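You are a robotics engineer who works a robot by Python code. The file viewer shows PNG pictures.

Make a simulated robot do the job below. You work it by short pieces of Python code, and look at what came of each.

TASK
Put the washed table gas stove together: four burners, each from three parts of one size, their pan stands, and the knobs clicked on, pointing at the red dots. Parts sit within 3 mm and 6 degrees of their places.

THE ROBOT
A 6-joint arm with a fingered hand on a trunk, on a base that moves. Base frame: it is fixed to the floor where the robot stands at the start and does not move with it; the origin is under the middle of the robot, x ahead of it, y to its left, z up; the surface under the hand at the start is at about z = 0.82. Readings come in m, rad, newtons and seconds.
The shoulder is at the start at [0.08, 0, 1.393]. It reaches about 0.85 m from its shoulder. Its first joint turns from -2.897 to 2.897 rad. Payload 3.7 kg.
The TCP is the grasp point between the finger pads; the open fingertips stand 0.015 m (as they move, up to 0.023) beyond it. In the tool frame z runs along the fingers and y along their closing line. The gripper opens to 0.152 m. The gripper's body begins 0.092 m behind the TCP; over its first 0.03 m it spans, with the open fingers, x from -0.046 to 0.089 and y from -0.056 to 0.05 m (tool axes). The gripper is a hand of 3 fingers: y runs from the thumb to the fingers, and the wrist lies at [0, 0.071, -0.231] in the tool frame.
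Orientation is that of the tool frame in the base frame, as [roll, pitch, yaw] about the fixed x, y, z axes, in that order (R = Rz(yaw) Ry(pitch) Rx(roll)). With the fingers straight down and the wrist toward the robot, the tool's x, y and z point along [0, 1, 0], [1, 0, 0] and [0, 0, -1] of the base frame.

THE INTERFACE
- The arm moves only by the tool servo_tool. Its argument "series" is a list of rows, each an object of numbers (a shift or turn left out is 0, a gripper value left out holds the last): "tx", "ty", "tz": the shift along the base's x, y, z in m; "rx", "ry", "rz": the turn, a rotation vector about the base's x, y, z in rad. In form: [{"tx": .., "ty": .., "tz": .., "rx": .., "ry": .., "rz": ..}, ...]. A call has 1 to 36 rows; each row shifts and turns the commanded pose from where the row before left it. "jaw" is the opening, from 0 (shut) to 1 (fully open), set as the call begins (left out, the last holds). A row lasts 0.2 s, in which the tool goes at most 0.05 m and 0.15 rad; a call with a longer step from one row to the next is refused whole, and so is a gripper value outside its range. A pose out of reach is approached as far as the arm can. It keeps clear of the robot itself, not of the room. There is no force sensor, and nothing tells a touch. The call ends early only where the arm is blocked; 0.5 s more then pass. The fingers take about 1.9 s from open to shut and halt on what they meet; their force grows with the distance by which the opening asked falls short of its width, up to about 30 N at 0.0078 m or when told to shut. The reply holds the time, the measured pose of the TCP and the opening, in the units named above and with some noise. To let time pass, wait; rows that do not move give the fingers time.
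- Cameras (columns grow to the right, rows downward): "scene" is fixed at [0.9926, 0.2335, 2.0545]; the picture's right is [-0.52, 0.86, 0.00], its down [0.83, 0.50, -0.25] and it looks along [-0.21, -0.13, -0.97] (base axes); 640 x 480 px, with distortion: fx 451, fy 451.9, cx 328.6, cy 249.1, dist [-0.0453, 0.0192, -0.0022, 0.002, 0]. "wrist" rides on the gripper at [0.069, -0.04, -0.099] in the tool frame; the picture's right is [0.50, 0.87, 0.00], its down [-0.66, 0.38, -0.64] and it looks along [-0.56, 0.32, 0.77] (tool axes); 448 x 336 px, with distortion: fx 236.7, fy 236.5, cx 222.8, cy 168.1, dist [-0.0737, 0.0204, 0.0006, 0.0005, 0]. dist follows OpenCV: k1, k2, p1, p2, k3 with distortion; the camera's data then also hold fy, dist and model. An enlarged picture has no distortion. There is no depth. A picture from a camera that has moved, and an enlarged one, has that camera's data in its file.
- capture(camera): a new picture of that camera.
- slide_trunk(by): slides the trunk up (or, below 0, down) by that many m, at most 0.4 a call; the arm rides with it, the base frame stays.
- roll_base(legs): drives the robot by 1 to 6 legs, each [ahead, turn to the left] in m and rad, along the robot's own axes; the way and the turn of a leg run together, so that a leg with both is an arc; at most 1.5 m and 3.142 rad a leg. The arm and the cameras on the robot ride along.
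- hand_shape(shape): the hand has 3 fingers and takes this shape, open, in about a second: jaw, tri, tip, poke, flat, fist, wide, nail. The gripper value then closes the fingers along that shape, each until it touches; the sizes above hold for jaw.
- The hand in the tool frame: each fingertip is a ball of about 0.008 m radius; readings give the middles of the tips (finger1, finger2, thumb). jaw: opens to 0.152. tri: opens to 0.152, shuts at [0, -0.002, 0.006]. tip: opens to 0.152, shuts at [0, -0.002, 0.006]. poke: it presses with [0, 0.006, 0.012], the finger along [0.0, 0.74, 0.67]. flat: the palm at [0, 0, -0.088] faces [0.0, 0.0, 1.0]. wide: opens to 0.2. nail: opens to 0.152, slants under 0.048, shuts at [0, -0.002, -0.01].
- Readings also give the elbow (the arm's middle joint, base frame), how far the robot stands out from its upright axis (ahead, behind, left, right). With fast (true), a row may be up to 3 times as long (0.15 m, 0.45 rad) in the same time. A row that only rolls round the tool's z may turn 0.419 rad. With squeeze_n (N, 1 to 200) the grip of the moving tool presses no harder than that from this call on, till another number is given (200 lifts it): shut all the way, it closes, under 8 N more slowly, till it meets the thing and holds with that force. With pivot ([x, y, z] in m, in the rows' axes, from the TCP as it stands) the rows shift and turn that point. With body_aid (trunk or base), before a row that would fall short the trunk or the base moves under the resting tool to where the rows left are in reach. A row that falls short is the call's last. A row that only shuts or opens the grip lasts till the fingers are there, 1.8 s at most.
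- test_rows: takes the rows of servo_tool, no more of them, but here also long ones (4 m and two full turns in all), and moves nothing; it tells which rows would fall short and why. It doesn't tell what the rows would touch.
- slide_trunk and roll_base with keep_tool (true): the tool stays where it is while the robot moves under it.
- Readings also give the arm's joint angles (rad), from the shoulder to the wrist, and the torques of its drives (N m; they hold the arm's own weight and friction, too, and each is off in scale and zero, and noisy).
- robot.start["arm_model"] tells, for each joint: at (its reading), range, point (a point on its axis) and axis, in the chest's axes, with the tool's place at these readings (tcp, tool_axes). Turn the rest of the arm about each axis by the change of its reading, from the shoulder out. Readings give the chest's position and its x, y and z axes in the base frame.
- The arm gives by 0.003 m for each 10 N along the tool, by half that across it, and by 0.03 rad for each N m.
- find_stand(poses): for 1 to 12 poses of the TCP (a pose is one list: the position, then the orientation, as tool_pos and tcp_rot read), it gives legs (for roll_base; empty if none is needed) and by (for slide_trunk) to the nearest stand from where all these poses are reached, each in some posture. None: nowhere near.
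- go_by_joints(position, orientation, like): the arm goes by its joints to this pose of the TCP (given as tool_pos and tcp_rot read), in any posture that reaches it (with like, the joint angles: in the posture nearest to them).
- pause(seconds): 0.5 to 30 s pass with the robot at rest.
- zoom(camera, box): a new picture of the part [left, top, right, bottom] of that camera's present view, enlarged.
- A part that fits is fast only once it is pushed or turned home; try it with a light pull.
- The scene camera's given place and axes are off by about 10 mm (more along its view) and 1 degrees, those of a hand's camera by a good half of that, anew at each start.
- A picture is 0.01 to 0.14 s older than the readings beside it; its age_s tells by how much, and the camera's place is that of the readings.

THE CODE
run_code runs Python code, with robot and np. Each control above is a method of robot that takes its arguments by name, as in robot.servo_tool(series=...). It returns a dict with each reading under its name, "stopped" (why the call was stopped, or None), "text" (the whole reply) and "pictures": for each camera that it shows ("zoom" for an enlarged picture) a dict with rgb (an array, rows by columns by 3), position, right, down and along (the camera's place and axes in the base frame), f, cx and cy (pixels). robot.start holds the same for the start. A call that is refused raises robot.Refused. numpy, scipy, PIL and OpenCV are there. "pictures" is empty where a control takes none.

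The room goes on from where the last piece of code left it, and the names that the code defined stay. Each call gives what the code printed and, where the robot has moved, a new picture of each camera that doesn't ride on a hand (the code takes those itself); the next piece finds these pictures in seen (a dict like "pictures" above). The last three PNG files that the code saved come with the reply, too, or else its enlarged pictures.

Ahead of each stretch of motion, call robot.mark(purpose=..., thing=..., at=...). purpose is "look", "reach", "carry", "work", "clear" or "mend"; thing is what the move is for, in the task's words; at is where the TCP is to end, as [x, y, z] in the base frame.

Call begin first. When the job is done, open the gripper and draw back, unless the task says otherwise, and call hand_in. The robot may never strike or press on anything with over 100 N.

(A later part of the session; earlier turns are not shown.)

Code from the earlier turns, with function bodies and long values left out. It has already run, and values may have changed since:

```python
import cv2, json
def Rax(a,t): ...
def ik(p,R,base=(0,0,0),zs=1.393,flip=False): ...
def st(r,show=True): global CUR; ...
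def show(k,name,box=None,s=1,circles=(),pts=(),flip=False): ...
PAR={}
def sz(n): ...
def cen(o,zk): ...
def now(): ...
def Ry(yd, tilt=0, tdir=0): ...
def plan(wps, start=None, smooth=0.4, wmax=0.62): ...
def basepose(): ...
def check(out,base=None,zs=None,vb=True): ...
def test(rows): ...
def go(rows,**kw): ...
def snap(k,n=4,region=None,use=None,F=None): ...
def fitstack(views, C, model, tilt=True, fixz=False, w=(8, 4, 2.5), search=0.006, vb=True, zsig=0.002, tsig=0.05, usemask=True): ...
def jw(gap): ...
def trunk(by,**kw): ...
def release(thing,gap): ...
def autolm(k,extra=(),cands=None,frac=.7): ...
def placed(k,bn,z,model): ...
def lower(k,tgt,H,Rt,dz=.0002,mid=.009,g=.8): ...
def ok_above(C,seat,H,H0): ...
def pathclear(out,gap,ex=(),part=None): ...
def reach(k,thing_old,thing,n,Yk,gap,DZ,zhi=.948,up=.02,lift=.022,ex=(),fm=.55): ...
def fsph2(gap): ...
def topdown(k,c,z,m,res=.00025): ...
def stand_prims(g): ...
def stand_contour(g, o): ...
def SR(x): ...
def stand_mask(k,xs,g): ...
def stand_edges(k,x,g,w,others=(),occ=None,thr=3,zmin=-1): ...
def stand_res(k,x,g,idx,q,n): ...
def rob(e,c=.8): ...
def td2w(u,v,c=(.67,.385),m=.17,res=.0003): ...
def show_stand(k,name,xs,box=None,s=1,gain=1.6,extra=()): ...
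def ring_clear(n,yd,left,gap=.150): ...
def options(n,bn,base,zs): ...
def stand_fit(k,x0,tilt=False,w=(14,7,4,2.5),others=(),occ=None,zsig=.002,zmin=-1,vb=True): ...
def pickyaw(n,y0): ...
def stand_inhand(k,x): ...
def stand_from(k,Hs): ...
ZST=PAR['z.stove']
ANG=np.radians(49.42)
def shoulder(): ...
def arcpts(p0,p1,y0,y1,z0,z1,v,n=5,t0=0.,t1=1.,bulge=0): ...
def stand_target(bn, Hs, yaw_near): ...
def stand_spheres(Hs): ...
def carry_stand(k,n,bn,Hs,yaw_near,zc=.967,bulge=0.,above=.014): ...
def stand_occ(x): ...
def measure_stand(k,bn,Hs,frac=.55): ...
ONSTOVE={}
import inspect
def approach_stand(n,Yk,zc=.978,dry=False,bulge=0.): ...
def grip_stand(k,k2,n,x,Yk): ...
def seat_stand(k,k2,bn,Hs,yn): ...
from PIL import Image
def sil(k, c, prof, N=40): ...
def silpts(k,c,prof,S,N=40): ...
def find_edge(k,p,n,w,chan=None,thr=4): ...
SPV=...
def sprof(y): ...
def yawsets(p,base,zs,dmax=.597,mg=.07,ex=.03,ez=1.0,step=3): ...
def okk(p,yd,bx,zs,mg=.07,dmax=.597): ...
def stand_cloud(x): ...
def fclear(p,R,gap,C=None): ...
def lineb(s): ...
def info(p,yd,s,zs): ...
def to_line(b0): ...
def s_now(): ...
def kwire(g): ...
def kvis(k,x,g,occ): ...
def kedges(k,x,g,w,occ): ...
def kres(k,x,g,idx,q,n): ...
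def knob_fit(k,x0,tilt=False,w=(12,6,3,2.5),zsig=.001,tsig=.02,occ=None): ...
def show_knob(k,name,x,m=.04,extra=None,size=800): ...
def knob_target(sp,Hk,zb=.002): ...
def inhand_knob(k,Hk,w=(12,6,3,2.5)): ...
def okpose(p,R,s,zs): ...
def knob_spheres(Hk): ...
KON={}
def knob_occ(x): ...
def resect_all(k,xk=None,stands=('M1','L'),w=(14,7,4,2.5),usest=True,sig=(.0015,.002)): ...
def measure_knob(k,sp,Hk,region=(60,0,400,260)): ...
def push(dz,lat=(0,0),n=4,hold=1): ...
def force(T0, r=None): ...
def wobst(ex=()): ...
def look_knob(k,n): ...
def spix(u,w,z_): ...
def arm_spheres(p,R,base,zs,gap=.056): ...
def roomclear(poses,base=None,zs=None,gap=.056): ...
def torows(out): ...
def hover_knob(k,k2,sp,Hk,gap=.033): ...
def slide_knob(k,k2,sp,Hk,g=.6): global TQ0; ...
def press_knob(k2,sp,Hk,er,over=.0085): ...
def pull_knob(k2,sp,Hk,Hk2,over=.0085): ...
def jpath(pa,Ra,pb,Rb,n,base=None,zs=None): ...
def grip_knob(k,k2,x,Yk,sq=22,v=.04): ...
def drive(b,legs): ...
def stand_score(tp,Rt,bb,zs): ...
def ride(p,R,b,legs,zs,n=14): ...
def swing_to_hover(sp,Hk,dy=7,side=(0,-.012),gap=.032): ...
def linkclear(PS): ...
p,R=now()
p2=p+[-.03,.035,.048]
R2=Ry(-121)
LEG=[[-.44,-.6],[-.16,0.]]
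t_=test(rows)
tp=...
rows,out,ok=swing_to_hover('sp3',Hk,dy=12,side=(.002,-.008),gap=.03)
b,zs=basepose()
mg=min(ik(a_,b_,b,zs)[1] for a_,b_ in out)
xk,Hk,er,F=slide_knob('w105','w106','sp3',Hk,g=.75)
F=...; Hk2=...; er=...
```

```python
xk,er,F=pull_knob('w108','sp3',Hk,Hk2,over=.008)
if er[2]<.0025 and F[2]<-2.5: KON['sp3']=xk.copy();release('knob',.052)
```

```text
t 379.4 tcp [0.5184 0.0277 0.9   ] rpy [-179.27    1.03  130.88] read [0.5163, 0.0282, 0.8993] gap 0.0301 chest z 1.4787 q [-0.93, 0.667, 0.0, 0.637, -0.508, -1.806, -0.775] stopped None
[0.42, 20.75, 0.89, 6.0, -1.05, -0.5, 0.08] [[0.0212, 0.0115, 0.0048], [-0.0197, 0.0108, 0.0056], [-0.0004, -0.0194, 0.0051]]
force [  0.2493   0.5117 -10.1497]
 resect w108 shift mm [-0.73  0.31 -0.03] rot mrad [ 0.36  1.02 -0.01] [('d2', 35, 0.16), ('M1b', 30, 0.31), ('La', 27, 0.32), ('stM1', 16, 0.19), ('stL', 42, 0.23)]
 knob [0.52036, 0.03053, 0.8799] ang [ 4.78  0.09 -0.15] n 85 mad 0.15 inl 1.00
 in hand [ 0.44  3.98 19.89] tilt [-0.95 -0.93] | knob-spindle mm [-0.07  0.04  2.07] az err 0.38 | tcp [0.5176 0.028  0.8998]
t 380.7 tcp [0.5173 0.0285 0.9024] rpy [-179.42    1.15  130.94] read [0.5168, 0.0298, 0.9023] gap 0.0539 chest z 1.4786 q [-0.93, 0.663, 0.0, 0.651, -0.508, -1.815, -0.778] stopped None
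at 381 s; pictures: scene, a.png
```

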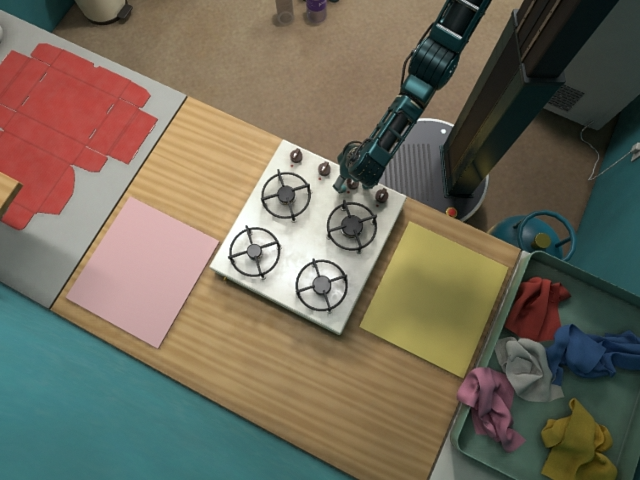

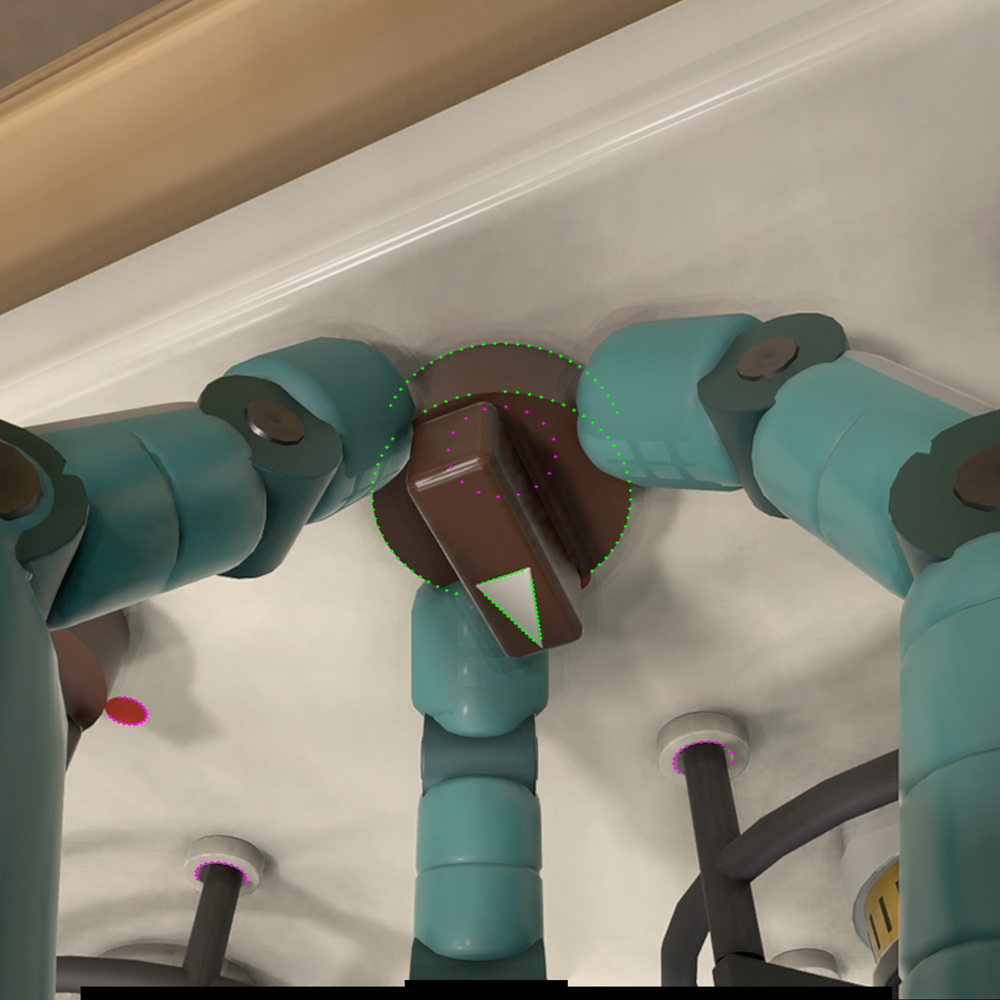

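```python
p,R=now();b,zs=basepose();pe=np.array([.40,-.06,1.04]);Re=Ry(196)
p1=p+[0,-.008,.058];R1=Rax([0,0,1],np.radians(24))@R
wps=[(p+[0,0,.034],Rax([0,0,1],np.radians(7))@R,.09),(p1,R1,.12),(p1+.45*(pe-p1)+[.015,-.015,0],Ry(178),.18),(pe,Re,.16)]
rows,out=plan(wps,smooth=.4,wmax=.65);check(out);t_=test(rows);print([round(ik(a_,b_,b,zs)[1],2) for a_,b_ in out])
fc=[round(1000*fclear(a_,b_,.09)) for a_,b_ in out];pc=pathclear(out,.09,ex=('stM1','stL','ksp3'));pc3=pathclear(out[2:],.06,ex=('stM1','stL'));print(fc,pc,pc3)
if 'every row' in t_['text'] and min(fc)>8 and pc[0]>.003 and pc3[0]>.004:
    robot.mark(purpose='clear',thing='knob',at=[float(a_) for a_ in pe]);r=go(rows,jaw=jw(.09))
```

```text
rows 13 unreach [] min margin 0.08 dmax 0.594 elbow zmin 1.145 elbow ahead min 0.143 max dq 0.17 q end [-0.6498  0.1303  0.      2.0702 -0.5497 -1.7136 -2.4249]
TEST every row is in reach
fingertips at the last pose, as now bent (base frame): [[0.365, -0.051, 1.033], [0.424, -0.035, 1.033], [0.409, -0.093, 1.033]]
[0.19, 0.17, 0.12, 0.08, 0.08, 0.1, 0.13, 0.17, 0.22, 0.25, 0.27, 0.28, 0.29, 0.29]
[23, 22, 20, 20, 21, 24, 36, 54, 73, 96, 124, 154, 177, 185] (-0.0003, 'stove') (0.0087, 'ksp3')
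at 381 s; pictures: scene
```

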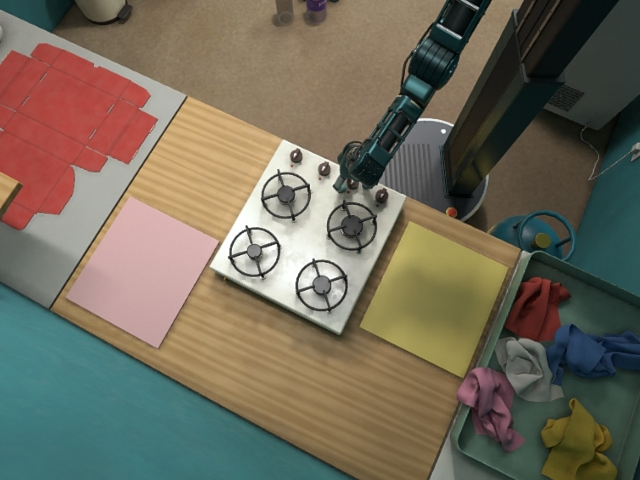

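```python
pc=pathclear(out,.09,ex=('stM1','stL','ksp3','stove'));print(pc)
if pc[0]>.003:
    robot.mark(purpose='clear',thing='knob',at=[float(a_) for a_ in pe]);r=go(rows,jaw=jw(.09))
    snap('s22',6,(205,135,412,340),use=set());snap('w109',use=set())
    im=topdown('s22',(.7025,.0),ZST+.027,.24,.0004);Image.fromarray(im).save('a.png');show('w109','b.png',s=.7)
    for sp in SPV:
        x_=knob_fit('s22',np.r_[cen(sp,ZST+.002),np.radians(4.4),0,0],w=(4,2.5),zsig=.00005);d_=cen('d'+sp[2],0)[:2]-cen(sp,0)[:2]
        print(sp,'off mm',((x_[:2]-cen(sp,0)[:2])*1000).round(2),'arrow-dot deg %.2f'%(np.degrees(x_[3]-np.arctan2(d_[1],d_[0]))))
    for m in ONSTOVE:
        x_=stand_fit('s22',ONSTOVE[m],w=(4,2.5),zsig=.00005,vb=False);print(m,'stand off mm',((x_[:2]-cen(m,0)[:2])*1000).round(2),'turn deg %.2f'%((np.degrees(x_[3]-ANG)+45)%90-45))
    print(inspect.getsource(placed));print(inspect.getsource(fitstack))
```

```text
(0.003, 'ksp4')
at 381 s; pictures: none, as the robot has not moved
```

```python
pc=pathclear(out,.078,ex=('stM1','stL','ksp3','stove'));print(pc)
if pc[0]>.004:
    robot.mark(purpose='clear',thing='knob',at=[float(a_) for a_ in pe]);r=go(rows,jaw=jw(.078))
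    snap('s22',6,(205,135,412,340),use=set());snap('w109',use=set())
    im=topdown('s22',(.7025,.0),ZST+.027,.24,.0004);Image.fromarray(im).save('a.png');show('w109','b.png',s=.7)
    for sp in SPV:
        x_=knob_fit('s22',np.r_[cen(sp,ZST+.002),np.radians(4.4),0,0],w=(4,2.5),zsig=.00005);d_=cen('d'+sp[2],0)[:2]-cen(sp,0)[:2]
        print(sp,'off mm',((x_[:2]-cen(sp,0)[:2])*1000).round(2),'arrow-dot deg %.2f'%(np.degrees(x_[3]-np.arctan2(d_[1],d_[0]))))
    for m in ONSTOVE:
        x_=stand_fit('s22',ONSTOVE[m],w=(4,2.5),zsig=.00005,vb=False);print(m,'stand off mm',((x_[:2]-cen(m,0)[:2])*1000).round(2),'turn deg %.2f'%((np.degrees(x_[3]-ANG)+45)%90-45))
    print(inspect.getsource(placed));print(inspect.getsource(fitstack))
```

```text
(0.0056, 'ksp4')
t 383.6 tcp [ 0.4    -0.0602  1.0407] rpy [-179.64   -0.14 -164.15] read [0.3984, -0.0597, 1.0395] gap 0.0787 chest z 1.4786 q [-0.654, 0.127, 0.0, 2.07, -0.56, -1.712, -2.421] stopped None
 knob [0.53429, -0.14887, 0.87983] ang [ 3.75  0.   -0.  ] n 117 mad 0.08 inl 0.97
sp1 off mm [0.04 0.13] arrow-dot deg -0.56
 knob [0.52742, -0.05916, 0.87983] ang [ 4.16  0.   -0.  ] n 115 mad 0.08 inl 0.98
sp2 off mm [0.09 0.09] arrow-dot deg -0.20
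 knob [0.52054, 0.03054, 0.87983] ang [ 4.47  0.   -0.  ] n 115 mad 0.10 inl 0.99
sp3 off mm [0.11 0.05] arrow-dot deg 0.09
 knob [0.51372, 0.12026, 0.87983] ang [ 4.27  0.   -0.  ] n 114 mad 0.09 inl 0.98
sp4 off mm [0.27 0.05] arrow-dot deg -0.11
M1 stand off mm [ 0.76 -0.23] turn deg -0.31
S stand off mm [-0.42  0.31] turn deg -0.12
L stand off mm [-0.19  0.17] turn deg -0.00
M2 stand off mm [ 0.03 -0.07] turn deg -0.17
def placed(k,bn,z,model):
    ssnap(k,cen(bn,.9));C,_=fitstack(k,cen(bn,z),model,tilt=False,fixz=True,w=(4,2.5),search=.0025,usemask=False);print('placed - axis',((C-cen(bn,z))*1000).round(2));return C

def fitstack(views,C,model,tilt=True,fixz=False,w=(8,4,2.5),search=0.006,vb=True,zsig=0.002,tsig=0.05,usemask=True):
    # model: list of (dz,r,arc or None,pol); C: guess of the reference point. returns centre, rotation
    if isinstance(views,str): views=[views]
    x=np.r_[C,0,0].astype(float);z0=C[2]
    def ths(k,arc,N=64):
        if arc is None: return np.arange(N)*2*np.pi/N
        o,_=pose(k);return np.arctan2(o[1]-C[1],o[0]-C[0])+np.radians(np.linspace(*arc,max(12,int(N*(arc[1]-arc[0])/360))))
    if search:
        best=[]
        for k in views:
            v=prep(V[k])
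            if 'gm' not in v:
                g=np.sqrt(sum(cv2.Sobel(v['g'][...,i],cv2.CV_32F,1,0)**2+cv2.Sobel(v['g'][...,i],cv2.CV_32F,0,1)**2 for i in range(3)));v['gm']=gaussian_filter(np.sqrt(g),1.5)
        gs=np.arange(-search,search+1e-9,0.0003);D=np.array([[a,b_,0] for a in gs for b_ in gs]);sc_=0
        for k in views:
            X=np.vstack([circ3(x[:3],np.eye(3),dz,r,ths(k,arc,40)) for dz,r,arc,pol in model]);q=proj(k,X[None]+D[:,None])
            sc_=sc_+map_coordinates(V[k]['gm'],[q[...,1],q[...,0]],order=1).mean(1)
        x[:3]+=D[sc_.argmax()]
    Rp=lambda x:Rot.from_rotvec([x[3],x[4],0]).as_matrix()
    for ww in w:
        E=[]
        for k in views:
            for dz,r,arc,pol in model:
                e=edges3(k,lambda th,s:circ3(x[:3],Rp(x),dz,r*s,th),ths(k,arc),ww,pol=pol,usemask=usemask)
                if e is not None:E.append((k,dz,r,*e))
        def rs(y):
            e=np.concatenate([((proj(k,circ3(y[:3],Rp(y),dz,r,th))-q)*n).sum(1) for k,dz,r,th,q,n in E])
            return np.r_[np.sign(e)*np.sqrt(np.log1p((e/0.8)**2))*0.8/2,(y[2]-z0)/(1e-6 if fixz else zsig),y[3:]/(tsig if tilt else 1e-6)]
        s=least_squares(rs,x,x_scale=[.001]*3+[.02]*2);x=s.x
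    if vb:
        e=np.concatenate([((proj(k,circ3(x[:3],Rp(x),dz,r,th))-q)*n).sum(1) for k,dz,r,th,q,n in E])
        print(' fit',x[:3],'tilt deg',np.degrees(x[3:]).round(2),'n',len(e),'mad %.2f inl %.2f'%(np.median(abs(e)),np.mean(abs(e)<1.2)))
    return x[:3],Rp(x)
at 384 s; pictures: scene, a.png, b.png
```

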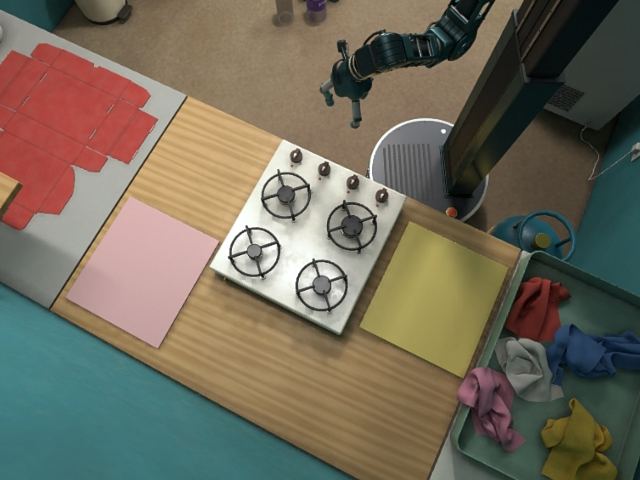

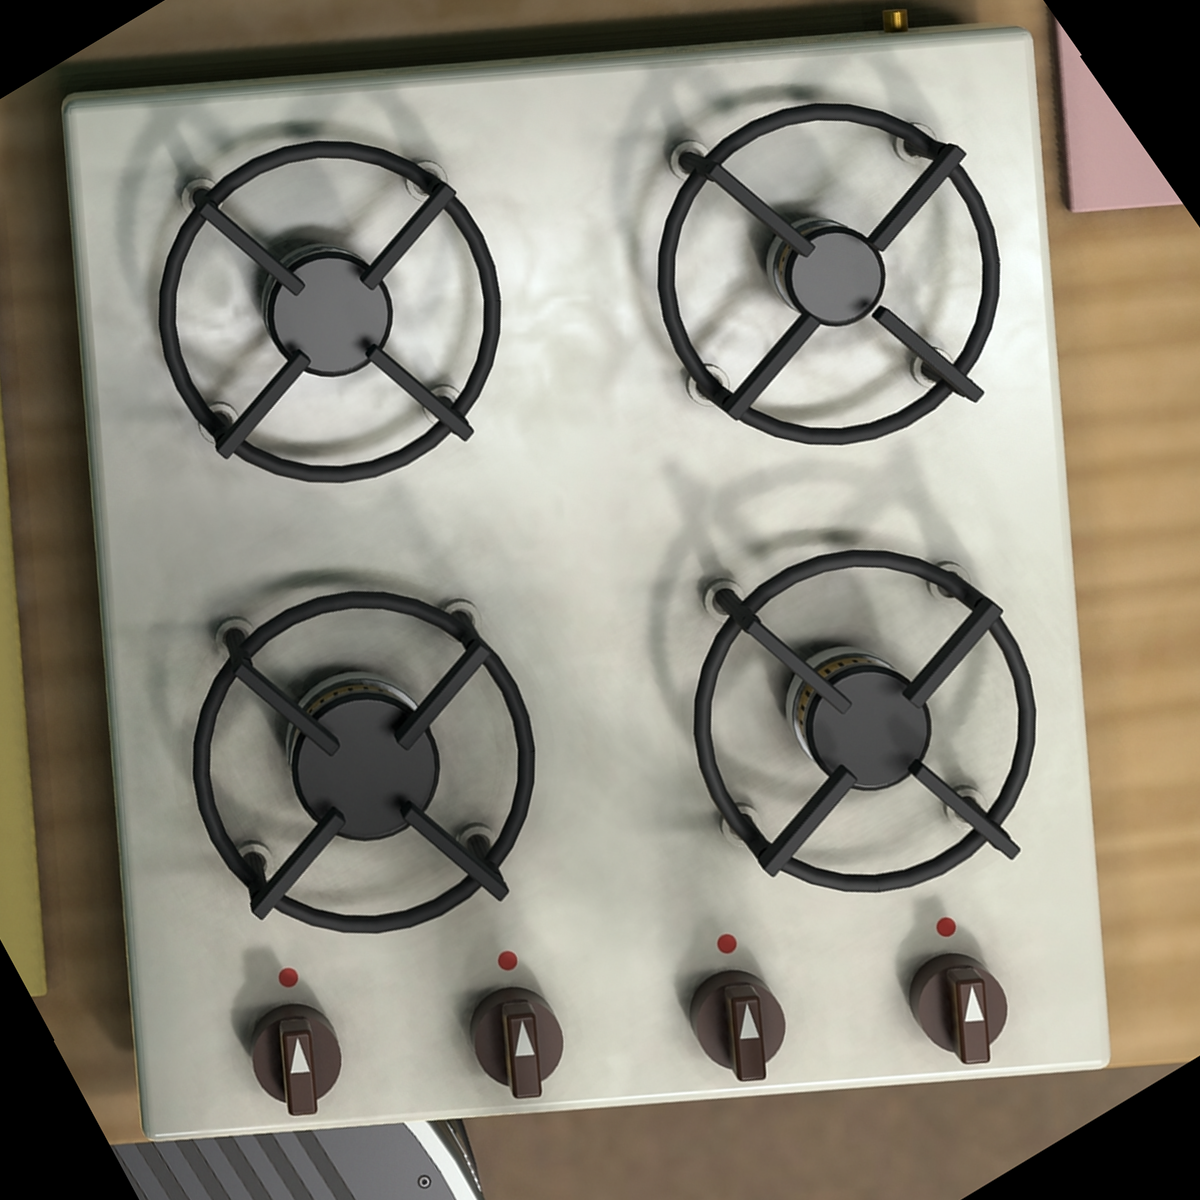

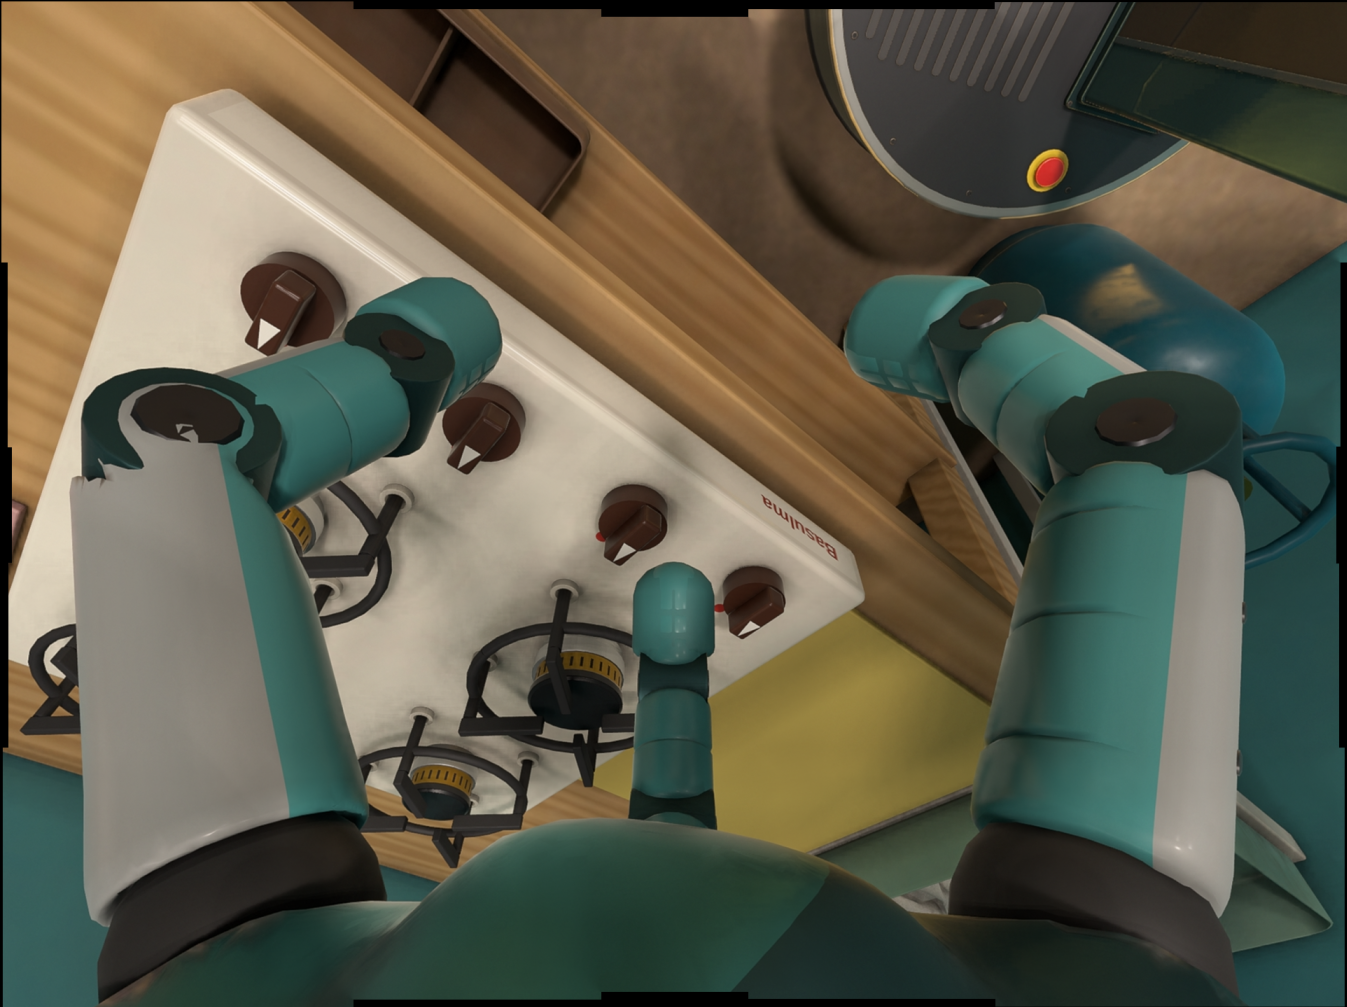

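```python
for m in ('M1','S','L','M2'):
    C,_=fitstack('s22',cen(m,.917),[(0,PAR['r.cap'+sz(m)],None,0)],tilt=False,fixz=True,w=(3,2),search=.0015,usemask=False,vb=False);print(m,'cap off mm',((C-cen(m,.917))[:2]*1000).round(2))
A_=robot.start['pictures']['scene']['rgb'];B_=robot.capture(camera='scene')['pictures']['scene']['rgb']
D_=cv2.GaussianBlur(np.abs(A_.astype(float)*B_.mean()/A_.mean()-B_).mean(-1),(0,0),.8)
Image.fromarray(np.hstack([A_,B_,np.repeat(np.clip(D_*5,0,255).astype(np.uint8)[...,None],3,-1)])).save('a.png')
```

```text
M1 cap off mm [-1.64 -0.46]
S cap off mm [-0.35 -0.2 ]
L cap off mm [ 0.04 -0.01]
M2 cap off mm [0.12 0.47]
at 384 s; pictures: a.png
```

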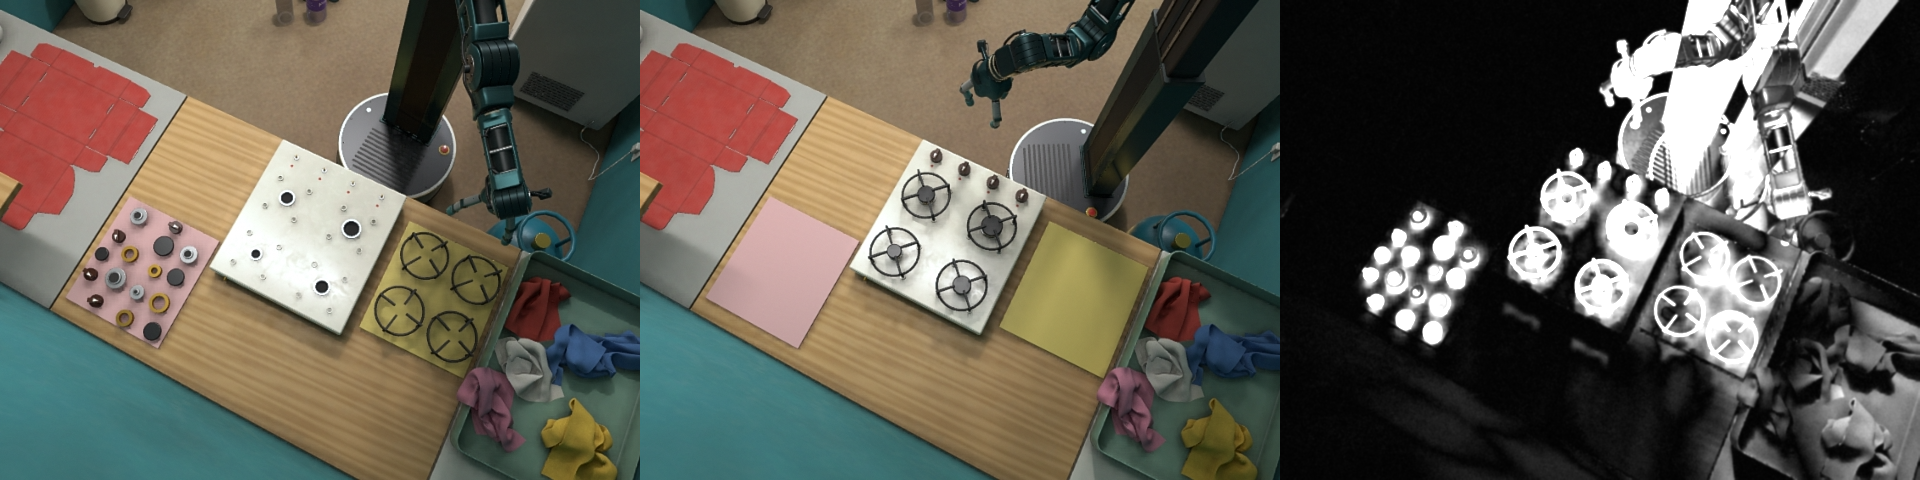

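```python
T_=[]
for m in ('M1','S','L','M2'):
    r_=PAR['r.cap'+sz(m)]
    C,_=fitstack('s22',cen(m,.917),[(0,r_,None,-1)],tilt=False,fixz=True,w=(4,2.5),search=0,usemask=False);print(m,'cap off mm',((C-cen(m,.917))[:2]*1000).round(2))
    im=(255*(topdown('s22',cen(m,0),.917,.04,.0002)/255.)**.6).astype(np.uint8).copy()
    for a_ in np.arange(24)*np.pi/12: cv2.circle(im,(int((200+r_/.0002*np.cos(a_))*16),int((200+r_/.0002*np.sin(a_))*16)),20,(0,255,0),-1,cv2.LINE_AA,4)
    T_.append(im)
Image.fromarray(np.hstack(T_)).save('a.png')
```

```text
fit [ 0.6547 -0.1041  0.917 ] tilt deg [-0.  0.] n 54 mad 0.50 inl 0.81
M1 cap off mm [0.46 0.58]
 fit [ 0.8334 -0.091   0.917 ] tilt deg [-0.  0.] n 60 mad 0.48 inl 1.00
S cap off mm [-0.34 -0.19]
 fit [0.639  0.0949 0.917 ] tilt deg [ 0. -0.] n 52 mad 0.31 inl 0.98
L cap off mm [0.14 0.11]
 fit [0.8185 0.1091 0.917 ] tilt deg [-0.  0.] n 53 mad 0.42 inl 1.00
M2 cap off mm [0.13 0.48]
at 384 s; pictures: a.png
```

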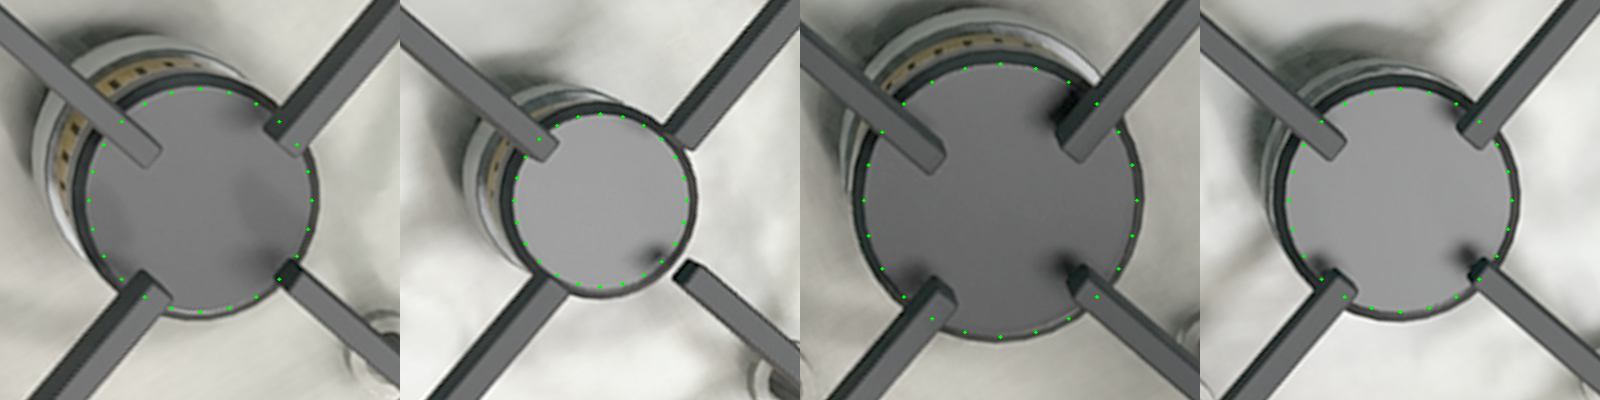

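Request:
hand_in()

```text
Handed in.
```

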